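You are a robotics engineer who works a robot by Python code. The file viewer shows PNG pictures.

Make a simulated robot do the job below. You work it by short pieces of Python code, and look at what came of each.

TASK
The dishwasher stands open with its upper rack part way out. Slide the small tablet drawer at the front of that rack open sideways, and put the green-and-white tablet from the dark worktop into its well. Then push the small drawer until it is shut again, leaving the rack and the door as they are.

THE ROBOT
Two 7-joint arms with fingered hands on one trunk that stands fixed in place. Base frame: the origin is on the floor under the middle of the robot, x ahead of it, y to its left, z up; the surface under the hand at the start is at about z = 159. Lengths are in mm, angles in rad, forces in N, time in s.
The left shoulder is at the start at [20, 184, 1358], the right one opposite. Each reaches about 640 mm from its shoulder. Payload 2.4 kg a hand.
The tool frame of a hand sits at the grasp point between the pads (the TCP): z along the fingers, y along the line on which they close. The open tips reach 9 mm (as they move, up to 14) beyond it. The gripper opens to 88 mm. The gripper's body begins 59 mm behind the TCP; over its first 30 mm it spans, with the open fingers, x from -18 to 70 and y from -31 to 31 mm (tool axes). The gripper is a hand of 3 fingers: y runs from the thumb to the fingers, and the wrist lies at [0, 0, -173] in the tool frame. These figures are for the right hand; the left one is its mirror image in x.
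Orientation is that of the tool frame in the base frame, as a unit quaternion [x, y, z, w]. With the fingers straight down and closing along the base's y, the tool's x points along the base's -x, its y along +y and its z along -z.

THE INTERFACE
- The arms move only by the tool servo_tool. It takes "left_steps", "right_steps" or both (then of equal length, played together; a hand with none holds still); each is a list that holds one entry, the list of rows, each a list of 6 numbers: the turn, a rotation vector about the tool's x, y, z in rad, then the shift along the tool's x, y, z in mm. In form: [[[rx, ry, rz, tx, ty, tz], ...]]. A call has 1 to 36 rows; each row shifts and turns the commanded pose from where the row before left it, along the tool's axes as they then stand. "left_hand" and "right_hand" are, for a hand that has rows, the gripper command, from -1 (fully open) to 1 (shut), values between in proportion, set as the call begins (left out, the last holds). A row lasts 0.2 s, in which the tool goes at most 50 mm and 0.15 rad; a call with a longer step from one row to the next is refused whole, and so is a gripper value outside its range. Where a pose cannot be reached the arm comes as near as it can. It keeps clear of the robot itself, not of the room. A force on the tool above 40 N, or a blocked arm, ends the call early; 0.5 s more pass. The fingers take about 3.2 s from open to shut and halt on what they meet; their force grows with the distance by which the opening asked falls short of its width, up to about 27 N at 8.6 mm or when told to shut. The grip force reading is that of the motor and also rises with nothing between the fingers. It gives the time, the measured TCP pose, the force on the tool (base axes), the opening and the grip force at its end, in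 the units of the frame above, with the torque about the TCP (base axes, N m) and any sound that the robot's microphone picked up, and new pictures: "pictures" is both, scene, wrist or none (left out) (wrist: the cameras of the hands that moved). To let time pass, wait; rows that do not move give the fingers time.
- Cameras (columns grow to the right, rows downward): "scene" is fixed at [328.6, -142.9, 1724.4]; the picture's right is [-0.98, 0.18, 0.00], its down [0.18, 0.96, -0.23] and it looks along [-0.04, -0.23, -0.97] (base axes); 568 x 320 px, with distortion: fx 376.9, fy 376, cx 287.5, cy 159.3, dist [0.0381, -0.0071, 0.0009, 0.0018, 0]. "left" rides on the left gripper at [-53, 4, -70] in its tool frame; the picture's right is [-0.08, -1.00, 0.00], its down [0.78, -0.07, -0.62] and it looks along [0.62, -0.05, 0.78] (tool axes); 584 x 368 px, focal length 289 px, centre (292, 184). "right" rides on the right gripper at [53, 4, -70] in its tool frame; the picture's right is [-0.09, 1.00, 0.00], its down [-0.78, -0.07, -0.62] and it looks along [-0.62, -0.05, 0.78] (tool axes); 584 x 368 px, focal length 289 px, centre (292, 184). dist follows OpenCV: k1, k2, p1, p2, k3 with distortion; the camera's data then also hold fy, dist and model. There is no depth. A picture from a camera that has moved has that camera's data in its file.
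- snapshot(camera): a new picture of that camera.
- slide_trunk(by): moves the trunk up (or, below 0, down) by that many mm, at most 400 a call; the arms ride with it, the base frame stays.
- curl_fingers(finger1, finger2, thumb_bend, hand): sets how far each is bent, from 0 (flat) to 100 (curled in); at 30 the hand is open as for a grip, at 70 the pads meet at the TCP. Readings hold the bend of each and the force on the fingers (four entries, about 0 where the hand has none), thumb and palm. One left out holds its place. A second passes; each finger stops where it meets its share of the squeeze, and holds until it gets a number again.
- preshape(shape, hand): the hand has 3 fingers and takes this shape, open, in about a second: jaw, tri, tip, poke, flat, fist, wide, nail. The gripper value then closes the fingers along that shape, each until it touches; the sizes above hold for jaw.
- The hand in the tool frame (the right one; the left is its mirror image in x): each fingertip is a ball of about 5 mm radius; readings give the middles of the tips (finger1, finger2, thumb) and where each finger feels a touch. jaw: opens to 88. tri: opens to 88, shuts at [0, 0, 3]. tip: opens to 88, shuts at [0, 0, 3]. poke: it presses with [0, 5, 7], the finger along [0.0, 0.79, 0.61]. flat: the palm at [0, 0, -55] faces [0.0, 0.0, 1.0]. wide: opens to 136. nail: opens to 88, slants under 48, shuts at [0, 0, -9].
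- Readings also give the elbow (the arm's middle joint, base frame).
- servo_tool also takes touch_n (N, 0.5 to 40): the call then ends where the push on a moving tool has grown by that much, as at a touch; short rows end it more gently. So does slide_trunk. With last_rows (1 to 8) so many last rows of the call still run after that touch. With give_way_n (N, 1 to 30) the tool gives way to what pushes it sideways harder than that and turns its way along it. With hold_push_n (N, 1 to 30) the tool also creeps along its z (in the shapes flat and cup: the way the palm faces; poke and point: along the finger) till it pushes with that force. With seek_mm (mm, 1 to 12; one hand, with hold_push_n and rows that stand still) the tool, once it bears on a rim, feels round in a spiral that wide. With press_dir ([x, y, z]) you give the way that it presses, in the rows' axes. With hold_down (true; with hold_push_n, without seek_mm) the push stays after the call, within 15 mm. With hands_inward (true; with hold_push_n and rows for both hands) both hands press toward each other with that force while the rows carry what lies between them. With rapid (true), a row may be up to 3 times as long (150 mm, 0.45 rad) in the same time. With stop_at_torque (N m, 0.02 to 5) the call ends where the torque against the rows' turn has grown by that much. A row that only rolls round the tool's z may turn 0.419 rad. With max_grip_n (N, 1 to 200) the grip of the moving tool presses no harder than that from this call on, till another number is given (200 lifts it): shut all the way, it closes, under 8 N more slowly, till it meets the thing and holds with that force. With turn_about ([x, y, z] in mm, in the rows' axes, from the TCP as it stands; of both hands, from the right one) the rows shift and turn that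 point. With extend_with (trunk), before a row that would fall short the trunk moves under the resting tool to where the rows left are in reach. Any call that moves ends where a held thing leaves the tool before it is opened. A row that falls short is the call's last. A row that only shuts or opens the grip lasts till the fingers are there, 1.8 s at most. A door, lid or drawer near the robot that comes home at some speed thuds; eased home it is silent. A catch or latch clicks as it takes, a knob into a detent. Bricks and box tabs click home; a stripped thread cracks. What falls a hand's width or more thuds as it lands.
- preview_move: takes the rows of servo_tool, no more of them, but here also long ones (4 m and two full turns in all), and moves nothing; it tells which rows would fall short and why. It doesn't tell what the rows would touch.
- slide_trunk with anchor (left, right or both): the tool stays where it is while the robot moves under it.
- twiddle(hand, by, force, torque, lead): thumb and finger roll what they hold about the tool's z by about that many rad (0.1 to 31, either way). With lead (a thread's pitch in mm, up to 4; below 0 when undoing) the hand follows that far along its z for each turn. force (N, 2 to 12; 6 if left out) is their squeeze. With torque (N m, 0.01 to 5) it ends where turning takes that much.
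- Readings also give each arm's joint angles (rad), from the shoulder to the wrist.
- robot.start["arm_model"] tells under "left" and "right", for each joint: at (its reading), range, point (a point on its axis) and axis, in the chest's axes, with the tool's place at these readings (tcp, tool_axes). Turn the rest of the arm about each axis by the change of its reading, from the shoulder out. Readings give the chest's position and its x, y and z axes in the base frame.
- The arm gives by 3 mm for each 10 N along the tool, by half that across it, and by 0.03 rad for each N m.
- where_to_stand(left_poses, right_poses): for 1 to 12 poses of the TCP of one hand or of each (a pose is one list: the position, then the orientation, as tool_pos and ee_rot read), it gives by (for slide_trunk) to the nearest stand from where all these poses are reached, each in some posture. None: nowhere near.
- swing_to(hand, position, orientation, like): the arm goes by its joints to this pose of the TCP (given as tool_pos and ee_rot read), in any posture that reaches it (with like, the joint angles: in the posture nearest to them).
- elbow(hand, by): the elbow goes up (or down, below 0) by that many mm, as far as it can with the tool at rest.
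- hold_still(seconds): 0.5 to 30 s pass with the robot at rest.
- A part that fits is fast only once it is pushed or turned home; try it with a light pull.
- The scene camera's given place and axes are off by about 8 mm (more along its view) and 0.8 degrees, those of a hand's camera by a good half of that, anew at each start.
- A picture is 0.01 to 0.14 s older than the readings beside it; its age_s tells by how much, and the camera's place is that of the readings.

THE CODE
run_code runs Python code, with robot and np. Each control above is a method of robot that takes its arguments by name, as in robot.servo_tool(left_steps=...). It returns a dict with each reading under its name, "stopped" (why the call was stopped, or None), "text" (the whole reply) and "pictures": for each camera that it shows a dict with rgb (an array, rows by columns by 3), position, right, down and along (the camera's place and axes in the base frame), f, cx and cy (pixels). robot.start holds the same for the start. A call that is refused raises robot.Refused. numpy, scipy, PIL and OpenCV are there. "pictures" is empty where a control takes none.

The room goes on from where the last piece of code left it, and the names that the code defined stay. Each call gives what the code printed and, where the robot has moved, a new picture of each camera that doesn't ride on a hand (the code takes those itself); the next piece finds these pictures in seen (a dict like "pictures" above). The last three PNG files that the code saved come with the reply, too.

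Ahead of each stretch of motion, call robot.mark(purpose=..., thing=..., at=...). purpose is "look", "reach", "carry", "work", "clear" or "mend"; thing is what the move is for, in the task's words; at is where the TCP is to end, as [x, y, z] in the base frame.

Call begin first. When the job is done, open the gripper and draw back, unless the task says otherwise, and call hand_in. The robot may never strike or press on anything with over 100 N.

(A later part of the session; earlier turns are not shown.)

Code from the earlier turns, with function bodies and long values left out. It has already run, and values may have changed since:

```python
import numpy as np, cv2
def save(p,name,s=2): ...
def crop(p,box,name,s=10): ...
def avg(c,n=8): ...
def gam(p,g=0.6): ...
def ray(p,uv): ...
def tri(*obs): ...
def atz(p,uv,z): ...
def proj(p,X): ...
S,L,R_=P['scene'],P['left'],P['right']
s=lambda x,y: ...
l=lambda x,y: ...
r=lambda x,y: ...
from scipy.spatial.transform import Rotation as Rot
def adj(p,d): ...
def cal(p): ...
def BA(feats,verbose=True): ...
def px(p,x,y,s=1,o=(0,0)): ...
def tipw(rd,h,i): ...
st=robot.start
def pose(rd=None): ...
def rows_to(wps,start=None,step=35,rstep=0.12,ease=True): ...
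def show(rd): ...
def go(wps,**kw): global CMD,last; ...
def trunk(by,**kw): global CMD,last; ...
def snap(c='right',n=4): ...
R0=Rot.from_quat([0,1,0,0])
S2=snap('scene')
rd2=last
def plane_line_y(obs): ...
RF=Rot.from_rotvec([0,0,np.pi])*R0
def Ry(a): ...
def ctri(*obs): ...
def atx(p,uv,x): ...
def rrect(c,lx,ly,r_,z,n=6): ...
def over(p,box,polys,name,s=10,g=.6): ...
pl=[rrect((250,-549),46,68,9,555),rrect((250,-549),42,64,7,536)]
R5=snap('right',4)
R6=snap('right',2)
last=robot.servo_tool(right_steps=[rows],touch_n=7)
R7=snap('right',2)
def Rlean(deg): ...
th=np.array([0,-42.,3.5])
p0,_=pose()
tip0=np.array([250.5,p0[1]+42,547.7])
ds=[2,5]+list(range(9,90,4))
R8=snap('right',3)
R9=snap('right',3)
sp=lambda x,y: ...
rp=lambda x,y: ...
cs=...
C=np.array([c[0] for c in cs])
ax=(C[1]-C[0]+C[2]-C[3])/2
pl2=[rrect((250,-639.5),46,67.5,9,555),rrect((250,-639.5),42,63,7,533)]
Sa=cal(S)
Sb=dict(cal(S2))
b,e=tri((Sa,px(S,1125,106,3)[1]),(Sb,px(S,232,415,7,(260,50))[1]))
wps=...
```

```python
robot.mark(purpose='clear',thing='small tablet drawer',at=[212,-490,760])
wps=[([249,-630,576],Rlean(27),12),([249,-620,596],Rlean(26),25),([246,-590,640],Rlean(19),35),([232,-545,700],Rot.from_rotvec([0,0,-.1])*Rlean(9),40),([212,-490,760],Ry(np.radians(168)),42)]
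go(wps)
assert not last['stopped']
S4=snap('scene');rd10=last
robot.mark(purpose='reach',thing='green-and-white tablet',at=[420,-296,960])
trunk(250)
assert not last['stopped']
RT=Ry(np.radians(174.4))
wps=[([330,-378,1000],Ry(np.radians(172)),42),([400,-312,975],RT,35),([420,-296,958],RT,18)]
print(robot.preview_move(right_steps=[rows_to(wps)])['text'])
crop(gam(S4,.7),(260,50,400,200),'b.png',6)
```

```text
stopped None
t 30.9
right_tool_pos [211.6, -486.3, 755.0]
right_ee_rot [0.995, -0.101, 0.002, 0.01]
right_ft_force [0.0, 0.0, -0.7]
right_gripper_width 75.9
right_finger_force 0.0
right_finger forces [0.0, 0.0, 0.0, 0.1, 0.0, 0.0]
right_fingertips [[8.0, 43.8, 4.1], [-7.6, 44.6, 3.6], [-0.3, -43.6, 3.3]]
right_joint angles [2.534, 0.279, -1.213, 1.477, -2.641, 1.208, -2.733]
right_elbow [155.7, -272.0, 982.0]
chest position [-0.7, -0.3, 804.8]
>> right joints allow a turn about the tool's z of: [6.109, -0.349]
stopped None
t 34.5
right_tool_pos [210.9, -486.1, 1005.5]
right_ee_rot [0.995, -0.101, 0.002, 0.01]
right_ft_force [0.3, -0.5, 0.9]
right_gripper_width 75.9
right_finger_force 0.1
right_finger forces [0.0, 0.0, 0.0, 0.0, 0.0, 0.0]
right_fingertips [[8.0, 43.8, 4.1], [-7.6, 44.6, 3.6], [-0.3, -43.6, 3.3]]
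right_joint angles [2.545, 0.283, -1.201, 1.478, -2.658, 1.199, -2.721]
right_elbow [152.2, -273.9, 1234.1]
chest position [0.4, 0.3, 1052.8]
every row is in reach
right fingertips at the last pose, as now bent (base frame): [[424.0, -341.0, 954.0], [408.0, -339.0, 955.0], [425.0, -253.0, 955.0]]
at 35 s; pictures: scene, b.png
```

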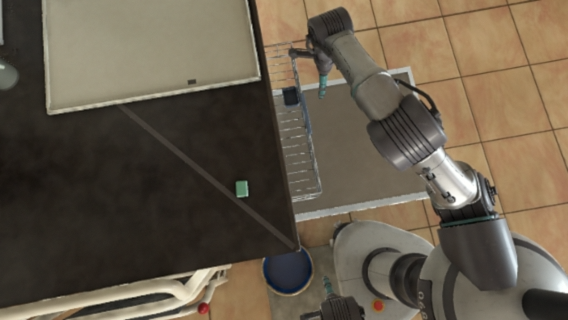

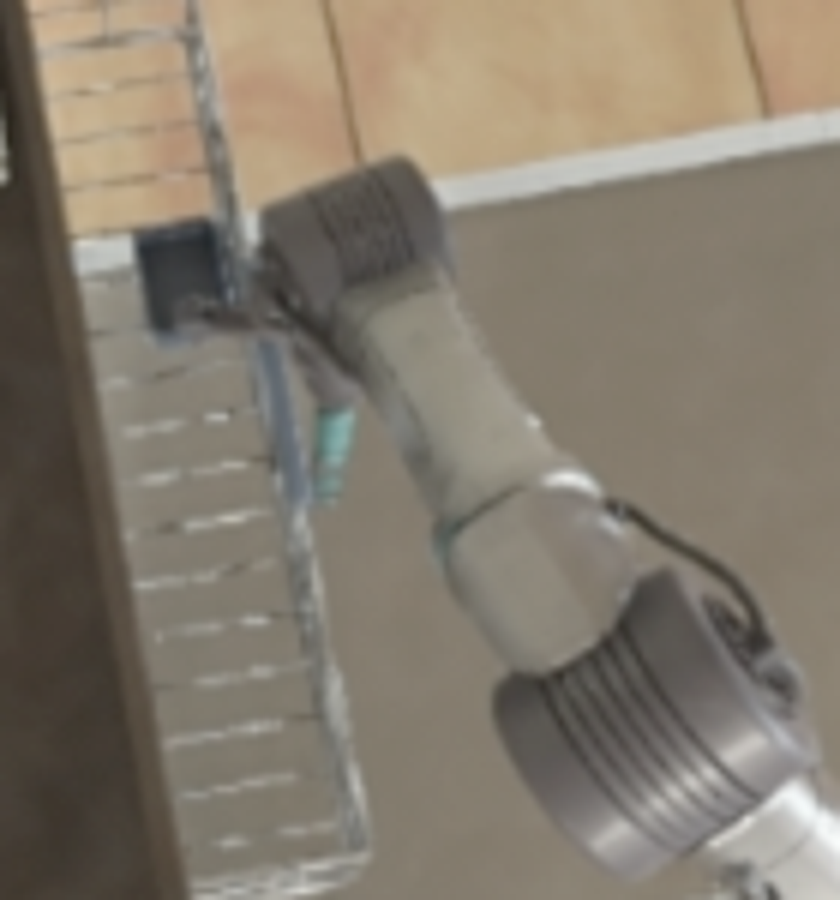

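```python
S5=snap('scene');rd11=last
robot.mark(purpose='reach',thing='green-and-white tablet',at=[420,-296,958])
go(wps,right_hand=-0.22,still=1)
R10=snap('right',4);S6=snap('scene');rd12=last
def box(c,lx,ly,yaw,z):
    Rz=Rot.from_rotvec([0,0,np.radians(yaw)])
    return np.array([c[0],c[1],z])+Rz.apply([[lx/2,ly/2,0],[-lx/2,ly/2,0],[-lx/2,-ly/2,0],[lx/2,-ly/2,0]])
tb=[box((422.6,-294.7),23,33,-5.6,912.6),box((422.6,-294.7),23,33,-5.6,898)]
over(R10,(0,0,584,368),tb+[[tipw(last,'right',i)] for i in range(3)],'a.png',3,.8)
crop(gam(S6,.7),(130,90,330,270),'b.png',5)
print(R10['position'])
```

```text
stopped None
t 36.7
right_tool_pos [421.5, -296.0, 956.9]
right_ee_rot [0.999, -0.05, -0.001, 0.001]
right_ft_force [-0.8, -0.5, -0.5]
right_gripper_width 52.9
right_finger_force 0.0
right_finger forces [0.0, 0.1, 0.0, 0.0, 0.0, 0.0]
right_fingertips [[8.1, 32.8, 4.3], [-7.9, 32.3, 3.7], [0.5, -33.4, 3.1]]
right_joint angles [2.112, -0.101, -0.817, 1.056, -2.398, 1.344, -2.11]
right_elbow [234.3, -178.6, 1161.4]
chest position [0.5, 0.4, 1052.9]
>> right joints allow a turn about the tool's z of: [5.236, -1.047]
[ 473.8 -305.5 1025.5]
at 37 s; pictures: scene, a.png, b.png
```

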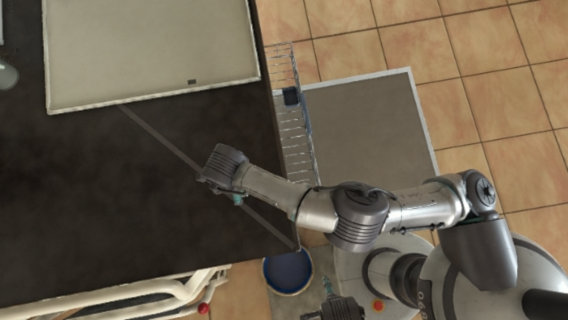

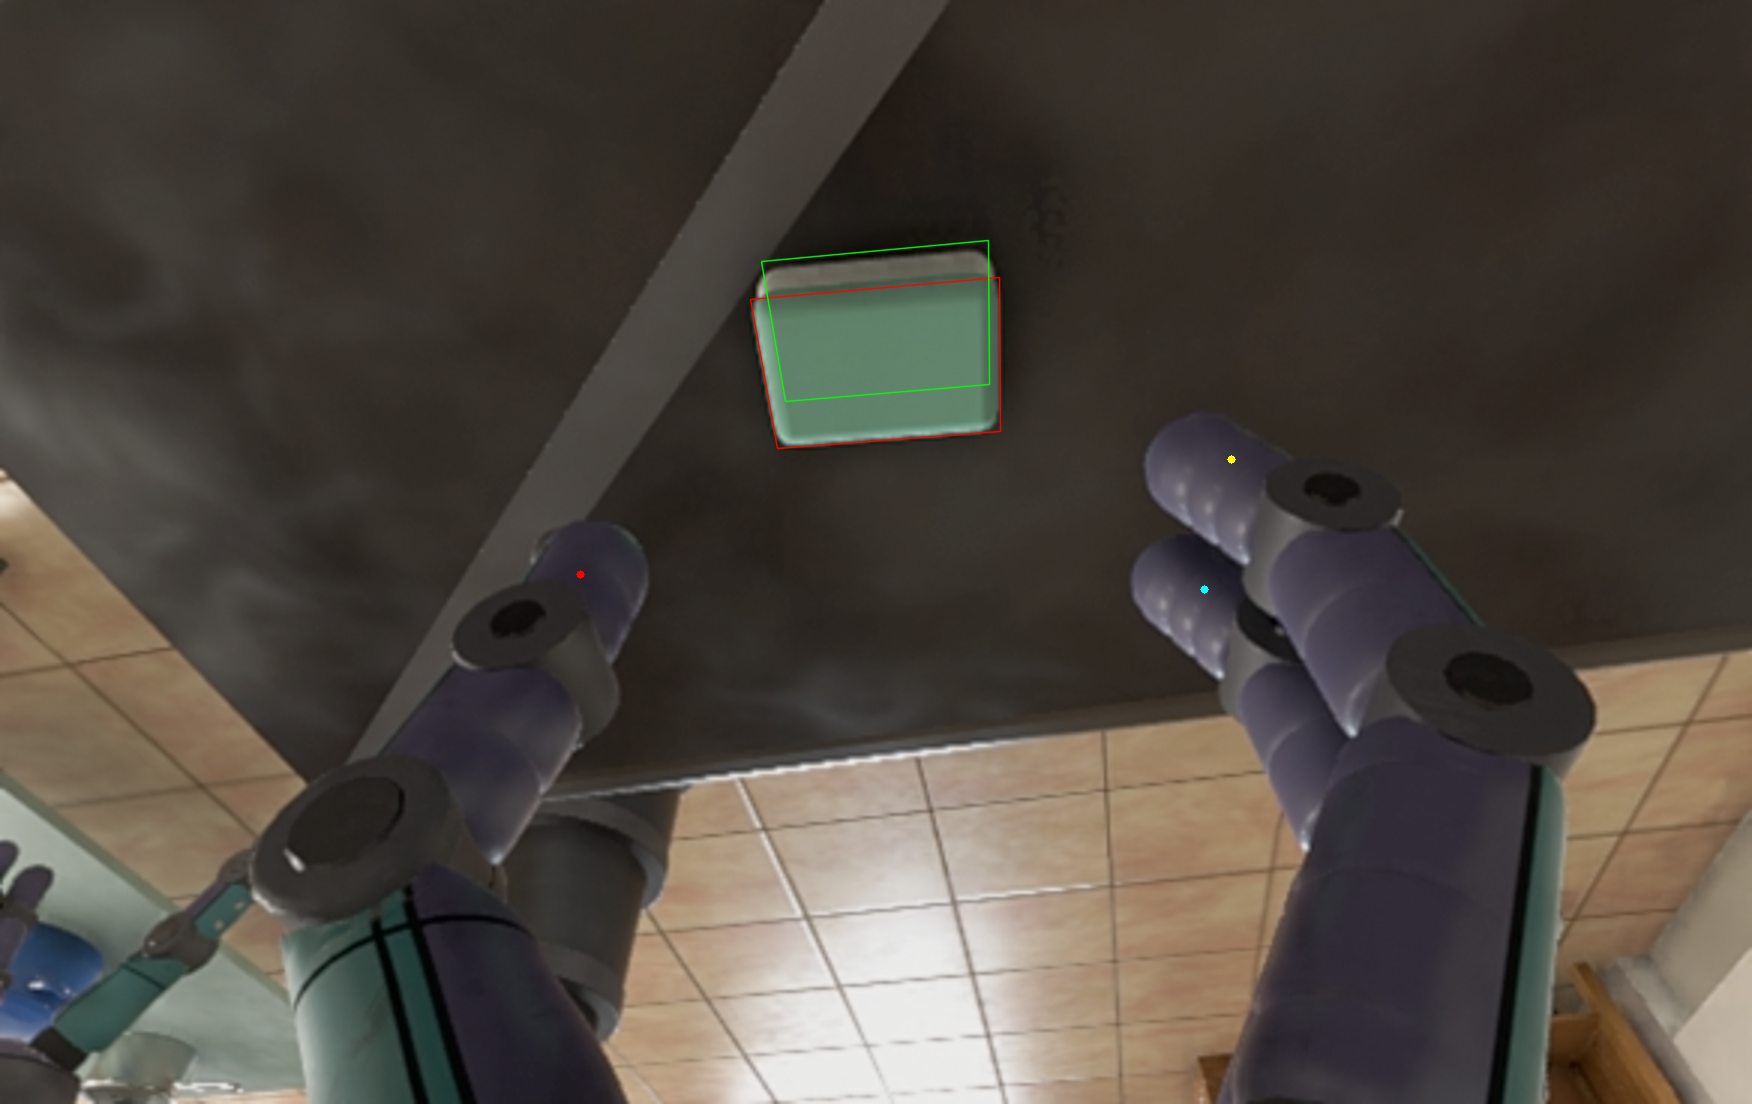

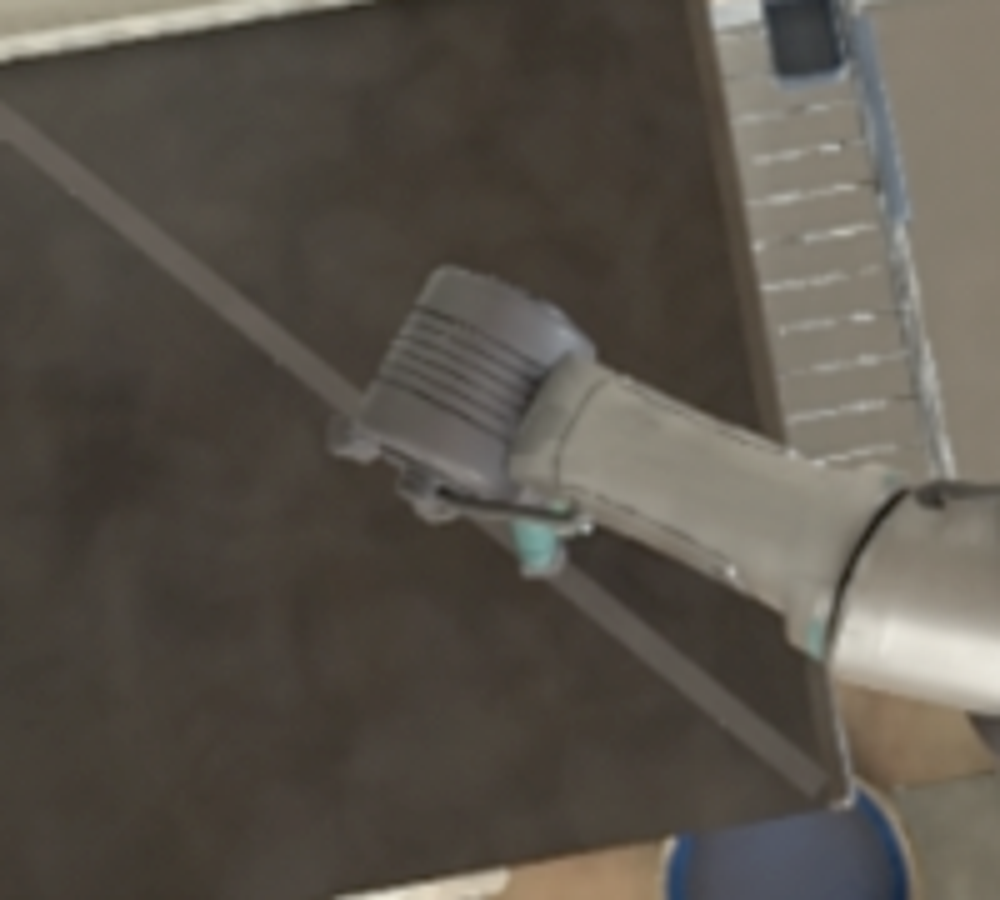

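```python
robot.mark(purpose='reach',thing='green-and-white tablet',at=[422,-294.8,911])
go([([421.8,-294.8,925],RT,11),([421.8,-294.8,911],RT,5)],touch_n=4)
R11=snap('right',4);rd13=last
over(R11,(120,60,480,300),tb+[[tipw(last,'right',i)] for i in range(3)],'a.png',4,.8)
print(R11['position'])
```

```text
stopped None
t 39.0
right_tool_pos [422.4, -296.8, 911.0]
right_ee_rot [0.999, -0.05, -0.001, 0.001]
right_ft_force [-0.5, -0.1, -0.5]
right_gripper_width 52.9
right_finger_force 0.1
right_finger forces [0.0, 0.0, 0.1, 0.1, 0.0, 0.0]
right_fingertips [[8.1, 32.8, 4.3], [-7.9, 32.3, 3.7], [0.5, -33.4, 3.1]]
right_joint angles [2.026, -0.103, -0.784, 1.103, -2.356, 1.223, -2.136]
right_elbow [245.3, -176.7, 1143.6]
chest position [0.6, 0.3, 1052.9]
>> right joints allow a turn about the tool's z of: [5.236, -1.047]
[ 474.7 -304.6  979.5]
at 39 s; pictures: scene, a.png
```

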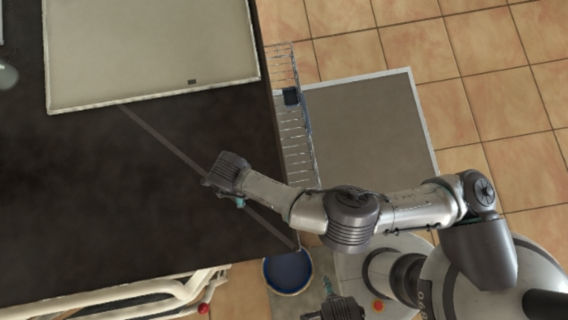

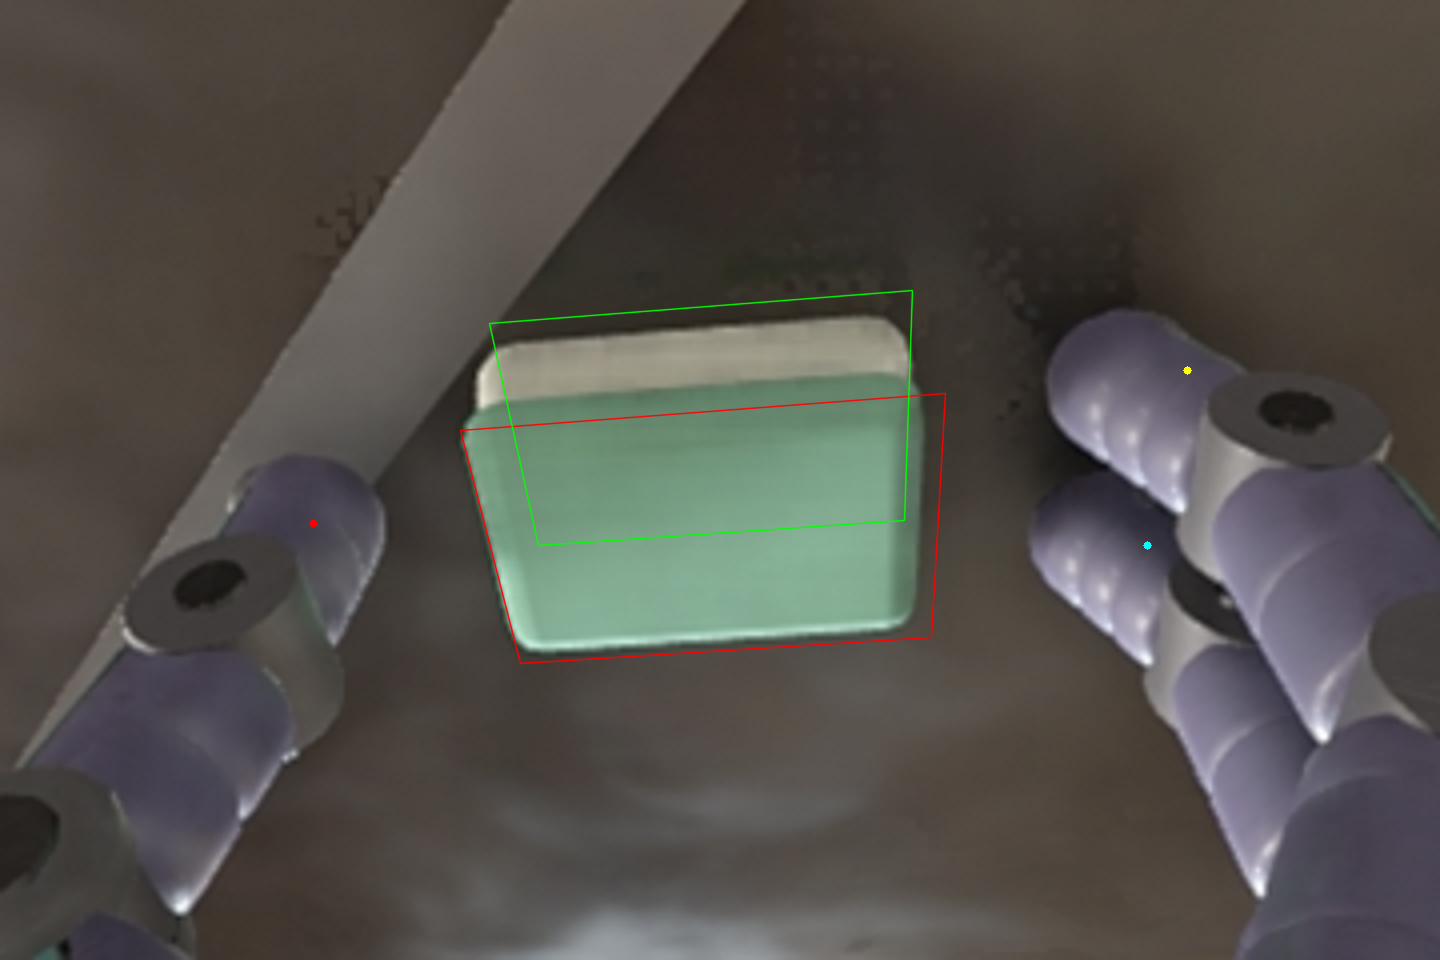

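```python
last=robot.servo_tool(right_steps=[[[0.]*6]],right_hand=1,max_grip_n=8);show(last)
R12=snap('right',2);rd14=last
over(R12,(120,60,480,300),tb+[[tipw(last,'right',i)] for i in range(3)],'a.png',3,.8)
```

```text
stopped None
t 40.8
right_tool_pos [422.4, -296.6, 911.2]
right_ee_rot [0.999, -0.05, -0.001, 0.001]
right_ft_force [0.3, 0.2, -0.4]
right_gripper_width 29.1
right_finger_force 8.0
right_finger forces [3.8, 3.8, 0.1, 0.0, 7.5, 0.0]
right_fingertips [[8.0, 20.0, 3.6], [-7.9, 20.0, 2.9], [-0.3, -21.0, 3.3]]
right_joint angles [2.028, -0.103, -0.784, 1.103, -2.356, 1.223, -2.136]
right_elbow [245.3, -176.7, 1143.6]
chest position [0.5, 0.4, 1052.9]
>> right joints allow a turn about the tool's z of: [5.236, -1.047]
at 41 s; pictures: scene, a.png
```

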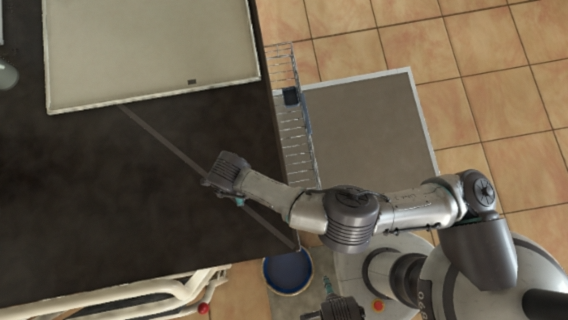

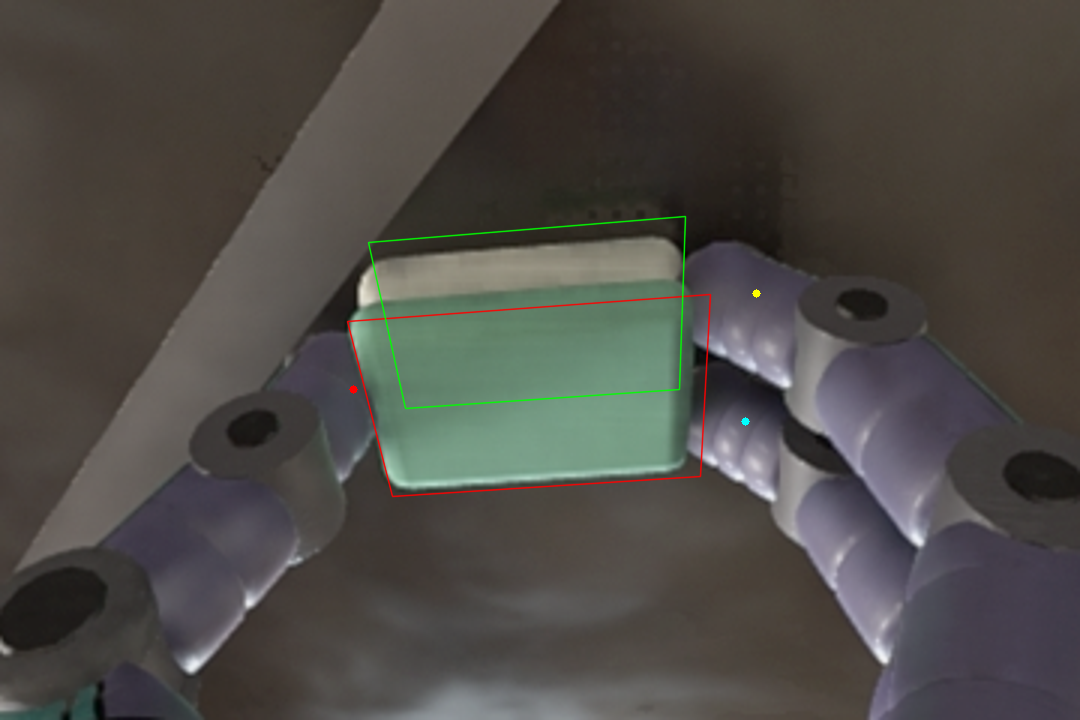

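```python
def tool_at_x(p,rd,uv,x):
    o,d=ray(cal(p),uv);T,Rm=pose(rd);o=Rm.inv().apply(o-T);d=Rm.inv().apply(d);return (o+d*(x-o[0])/d[0]).round(1)
for n,uv,x in [('th distal',(252,428),6.5),('th mid',(52,608),8),('f distal',(862,305),14),('f mid',(1015,476),15.5),('th distal edge',(190,445),6),('th distal edge2',(323,420),6)]:
    print(n,tool_at_x(R12,rd14,px(R12,*uv,3,(120,60))[1],x))
for n,uv,x in [('th distal53',(210,582),6.5),('f distal53',(1296,412),14)]:
    print(n,tool_at_x(R11,rd13,px(R11,*uv,4,(120,60))[1],x))
```

```text
th distal [  6.5 -26.6  -9.8]
th mid [  8.  -35.6 -29.5]
f distal [14.  25.4 -8.3]
f mid [ 15.5  27.8 -29.5]
th distal edge [  6. -32. -11.]
th distal edge2 [  6.  -20.6  -8.8]
th distal53 [  6.5 -35.1 -10.2]
f distal53 [14.  33.4 -9.9]
at 41 s; pictures: none, as the robot has not moved
```

```python
wps=[([421.8,-294.8,927],RT,8),([412,-304,955],RT,18),([330,-388,975],RT,35),([222,-505,968],RT,35)]
print(robot.preview_move(right_steps=[rows_to(wps)])['text'])
robot.mark(purpose='carry',thing='green-and-white tablet',at=[250,-641,563])
go(wps)
assert not last['stopped'] and last['right_gripper_width']>25 and last['right_elbow'][0]<235
trunk(-261)
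R13=snap('right',2);rd15=last
over(R13,(0,0,584,368),pl2,'a.png',2,.7)
wps=[([240,-575,660],Rot.from_rotvec([0,0,-.04])*Rlean(12),32),([250,-622,612],Rlean(22),25),([250.5,-637,584],Rlean(25),13)]
print(robot.preview_move(right_steps=[rows_to(wps+[([250,-641,563],Rlean(25),5)])])['text'])
```

```text
every row is in reach
right fingertips at the last pose, as now bent (base frame): [[227.0, -526.0, 966.0], [211.0, -524.0, 966.0], [224.0, -484.0, 966.0]]
stopped None
t 44.1
right_tool_pos [222.5, -505.7, 968.7]
right_ee_rot [0.999, -0.05, -0.001, 0.001]
right_ft_force [-0.1, 0.0, 0.8]
right_gripper_width 29.2
right_finger_force 7.9
right_finger forces [4.1, 4.2, 0.1, 0.0, 8.5, 0.0]
right_fingertips [[8.0, 20.0, 3.6], [-7.9, 20.0, 2.9], [-0.3, -21.0, 3.3]]
right_joint angles [2.438, 0.408, -1.145, 1.367, -2.616, 1.173, -2.822]
right_elbow [164.5, -301.6, 1206.1]
chest position [0.4, 0.3, 1052.9]
>> right joints allow a turn about the tool's z of: [6.109, -0.349]
stopped None
t 47.8
right_tool_pos [223.7, -505.4, 708.3]
right_ee_rot [0.999, -0.05, -0.001, 0.001]
right_ft_force [-0.1, -0.1, -0.2]
right_gripper_width 29.2
right_finger_force 7.9
right_finger forces [4.2, 4.2, 0.0, 0.0, 8.3, 0.0]
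right_fingertips [[8.0, 20.0, 3.6], [-7.9, 20.0, 2.9], [-0.3, -21.0, 3.3]]
right_joint angles [2.443, 0.408, -1.138, 1.365, -2.625, 1.169, -2.815]
right_elbow [160.8, -301.4, 947.5]
chest position [-0.7, -0.1, 792.4]
every row is in reach
right fingertips at the last pose, as now bent (base frame): [[257.0, -660.0, 568.0], [241.0, -660.0, 568.0], [249.0, -623.0, 551.0]]
at 48 s; pictures: scene, a.png
```

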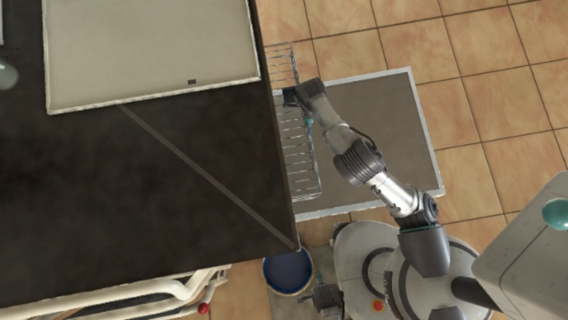

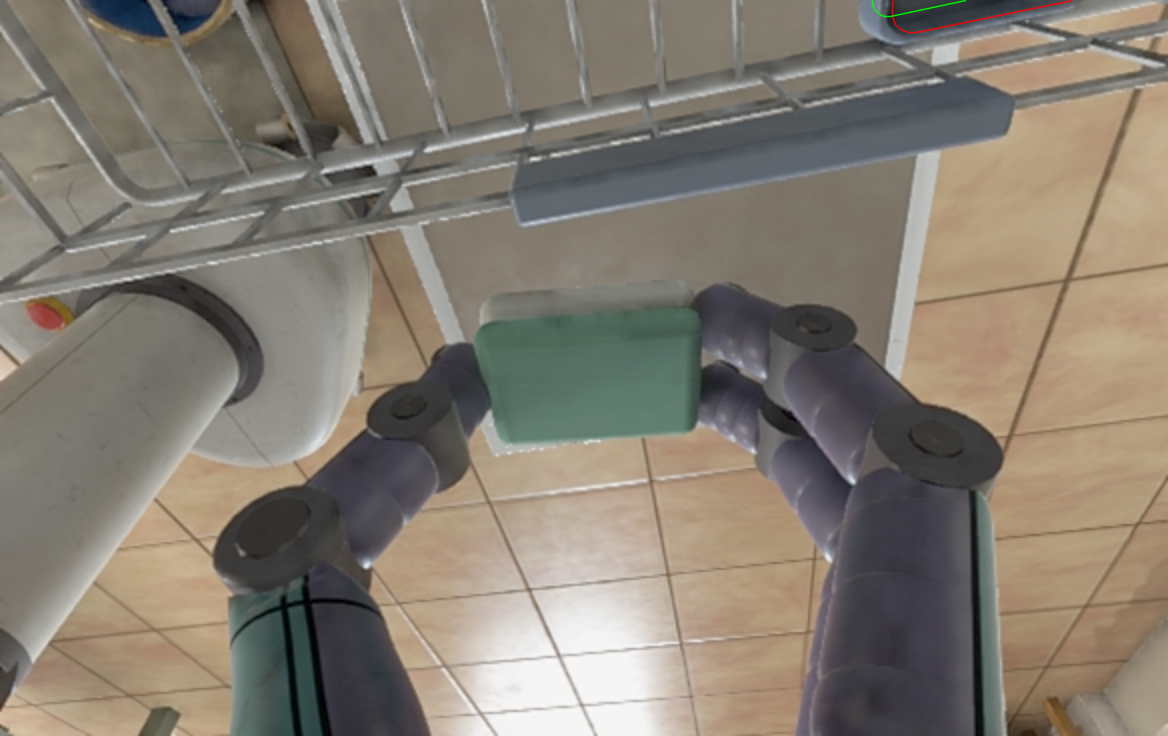

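```python
wps=[([246,-575,662],Rot.from_rotvec([0,0,-.04])*Rlean(12),32),([251,-622,612],Rlean(22),25),([251,-637,584],Rlean(25),11)]
go(wps,still=1)
R14=snap('right',3);rd16=last
over(R14,(120,0,480,300),pl2,'a.png',4,.6)
print(R14['position'],pose()[0]+pose()[1].apply([53,4,-70]))
```

```text
stopped None
t 50.2
right_tool_pos [250.1, -636.9, 584.5]
right_ee_rot [0.977, -0.001, 0.0, 0.213]
right_ft_force [0.1, -0.4, -0.6]
right_gripper_width 29.2
right_finger_force 7.9
right_finger forces [4.2, 4.2, 0.0, 0.1, 8.4, 0.1]
right_fingertips [[8.0, 20.0, 3.6], [-7.9, 20.0, 2.9], [-0.3, -21.0, 3.3]]
right_joint angles [1.799, 0.777, -0.869, 0.761, -2.532, 0.75, -2.772]
right_elbow [175.1, -367.9, 811.8]
chest position [-0.7, -0.1, 792.3]
>> right joints allow a turn about the tool's z of: [5.934, -0.349]
[ 303.3 -610.9  647.8] [ 303.12190021 -611.50349295  649.83525486]
at 50 s; pictures: scene, a.png
```

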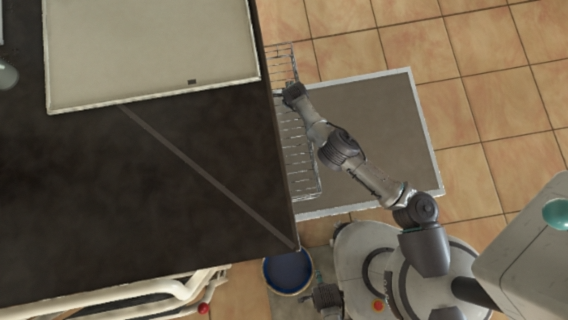

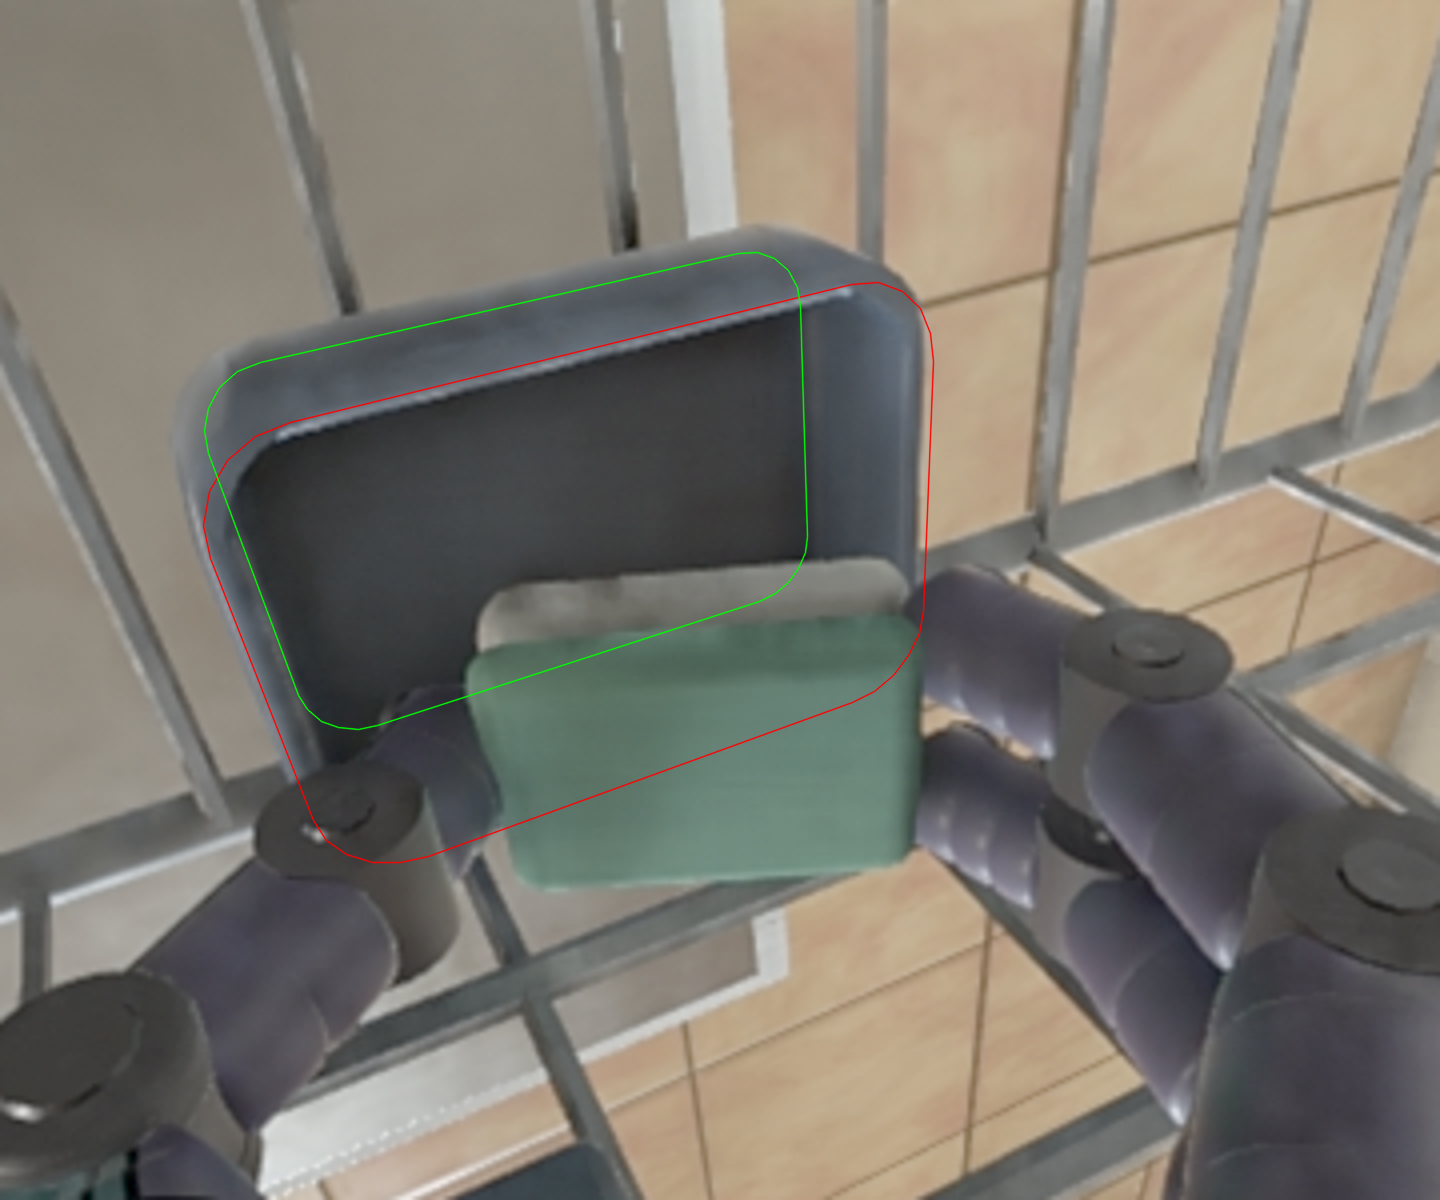

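```python
go([([251,-641.5,570],Rlean(25),5),([251,-642.5,561],Rlean(25),3)],touch_n=2.5)
R15=snap('right',3);rd17=last
over(R15,(120,30,480,300),pl2,'a.png',4,.6)
```

```text
stopped None
t 52.1
right_tool_pos [249.3, -643.1, 560.2]
right_ee_rot [0.977, -0.001, 0.0, 0.212]
right_ft_force [-0.1, 0.0, -0.5]
right_gripper_width 29.2
right_finger_force 7.7
right_finger forces [4.2, 4.2, 0.0, 0.0, 8.4, 0.1]
right_fingertips [[8.0, 20.0, 3.6], [-7.9, 20.0, 2.9], [-0.3, -21.0, 3.3]]
right_joint angles [1.621, 0.845, -0.787, 0.571, -2.505, 0.792, -2.717]
right_elbow [167.0, -376.8, 785.1]
chest position [-0.7, -0.1, 792.3]
>> right joints allow a turn about the tool's z of: [5.76, -0.349]
at 52 s; pictures: scene, a.png
```

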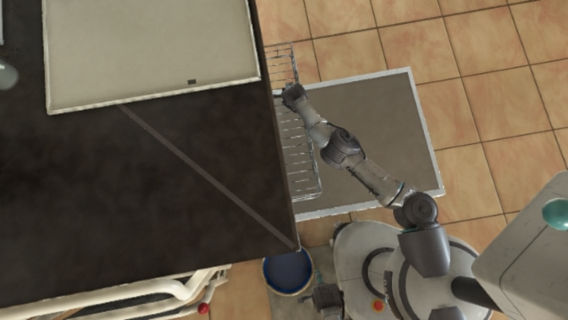

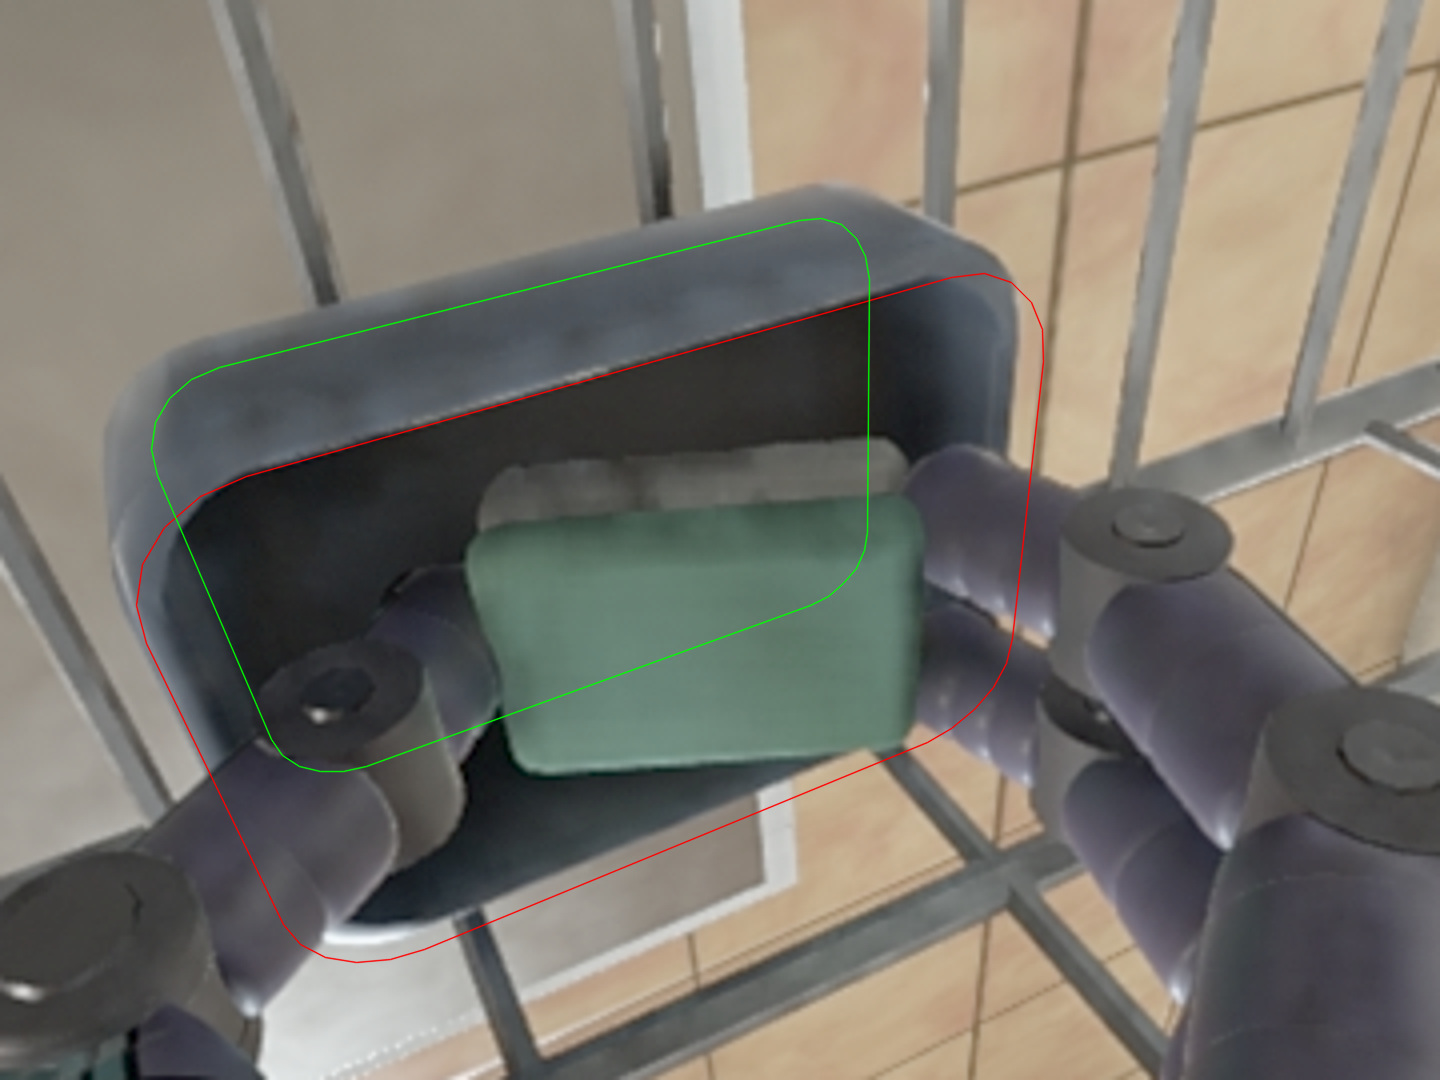

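```python
robot.mark(purpose='carry',thing='green-and-white tablet',at=[250,-643,560])
last=robot.servo_tool(right_steps=[[[0.]*6]*3],right_hand=0.09);show(last)
R16=snap('right',3);rd18=last
over(R16,(120,30,480,300),pl2,'a.png',4,.6)
```

```text
stopped None
t 53.9
right_tool_pos [249.5, -643.3, 560.4]
right_ee_rot [0.977, -0.001, 0.0, 0.212]
right_ft_force [-0.4, -2.5, 1.0]
right_gripper_width 40.0
right_finger_force 0.0
right_finger forces [0.1, 0.1, 0.0, 0.0, 3.4, 0.1]
right_fingertips [[7.6, 24.1, 4.2], [-7.6, 24.3, 4.6], [0.4, -26.6, 1.6]]
right_joint angles [1.621, 0.846, -0.789, 0.567, -2.506, 0.796, -2.717]
right_elbow [165.6, -375.9, 782.9]
chest position [-0.8, -0.1, 792.3]
>> right joints allow a turn about the tool's z of: [5.76, -0.349]
at 54 s; pictures: scene, a.png
```

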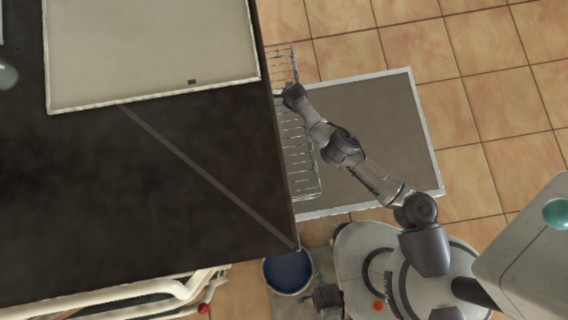

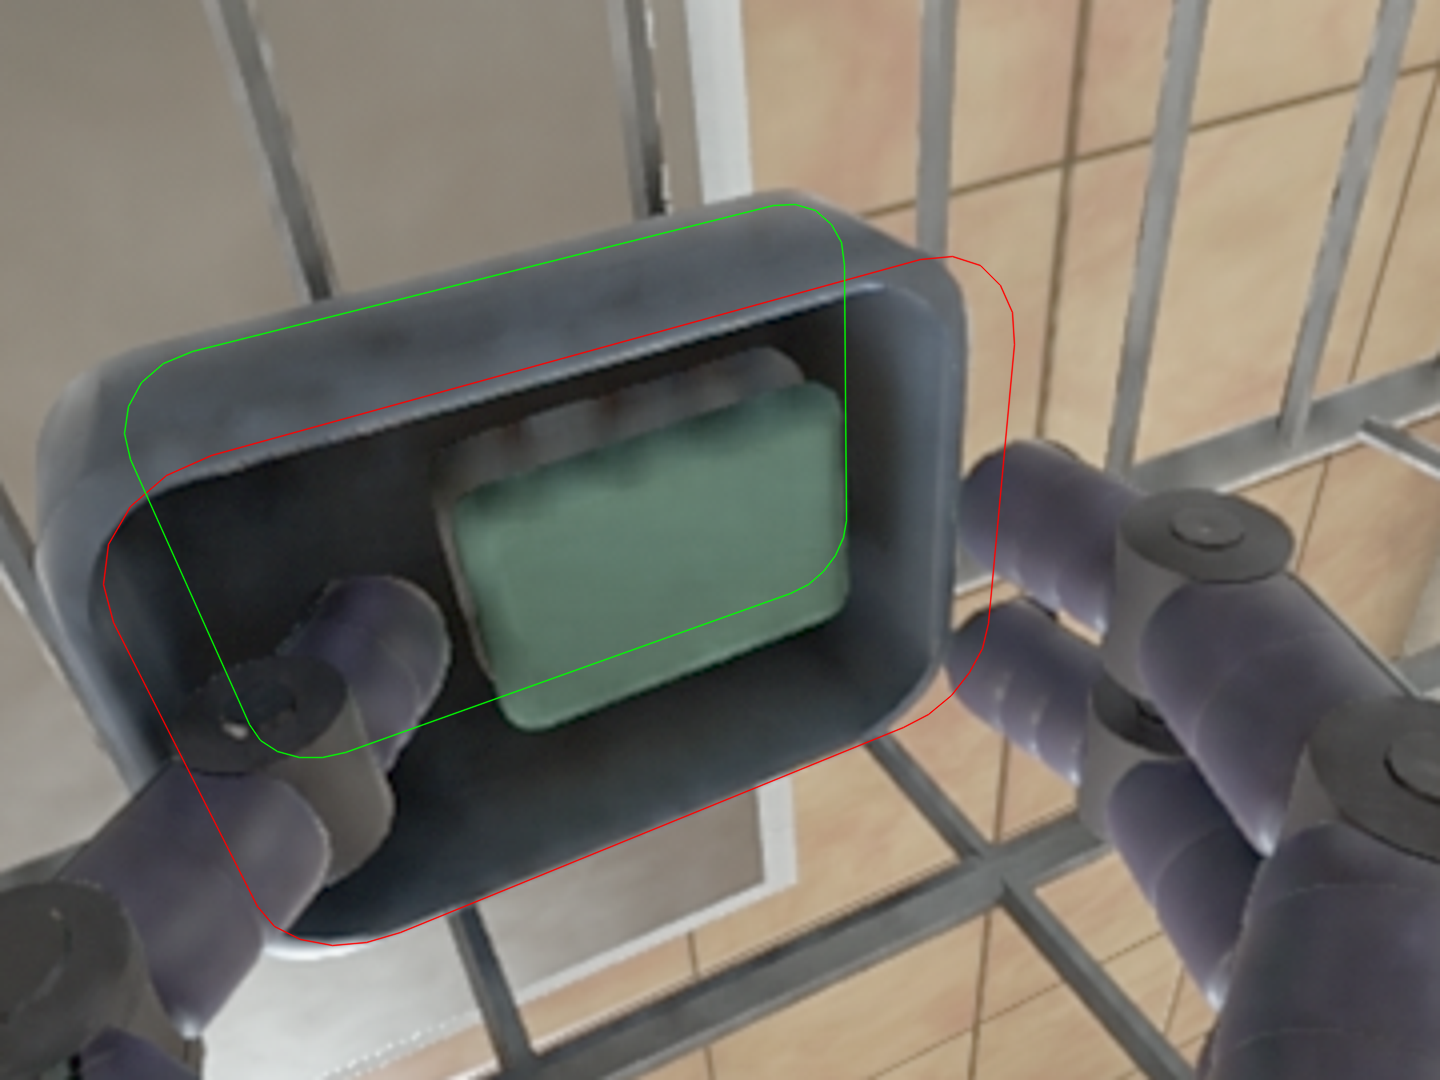

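```python
wps=[([251,-572,560.5],Rlean(24),4.5),([251,-542,560.5],Rlean(24),2.5)]
print(len(rows_to(wps)),robot.preview_move(right_steps=[rows_to(wps)])['text'])
robot.mark(purpose='work',thing='small tablet drawer',at=[251,-555,560])
go(wps,touch_n=5)
R17=snap('right',3);rd19=last
over(R17,(0,0,584,368),pl,'a.png',3,.6)
print(tipw(last,'right',2),tipw(rd18,'right',2))
```

```text
28 every row is in reach
right fingertips at the last pose, as now bent (base frame): [[258.0, -565.0, 566.0], [242.0, -565.0, 566.0], [250.0, -518.0, 547.0]]
stopped stopped in row 27 (right hand): the force on the tool changed by as much as was asked; the commanded pose now lies on the row's line, as far along as the tool got
t 59.8
right_tool_pos [250.1, -552.3, 561.4]
right_ee_rot [0.978, -0.001, 0.001, 0.208]
right_ft_force [-1.7, -5.9, 5.8]
right_gripper_width 37.7
right_finger_force 0.1
right_finger forces [0.0, 0.0, 0.0, 0.0, 8.2, 0.0]
right_fingertips [[7.6, 24.1, 4.2], [-7.6, 24.3, 4.6], [-0.6, -24.8, 3.1]]
right_joint angles [2.011, 0.503, -0.82, 1.415, -2.461, 0.38, -2.889]
right_elbow [210.8, -317.3, 861.2]
chest position [-0.9, 0.0, 792.4]
>> right joints allow a turn about the tool's z of: [6.109, -0.349]
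>> stopped in row 27 (right hand): the force on the tool changed by as much as was asked; the commanded pose now lies on the row's line, as far along as the tool got
[ 249.5636179  -530.90710678  548.47458265] [ 249.9513242  -619.75625999  547.91927034]
at 60 s; pictures: scene, a.png
```

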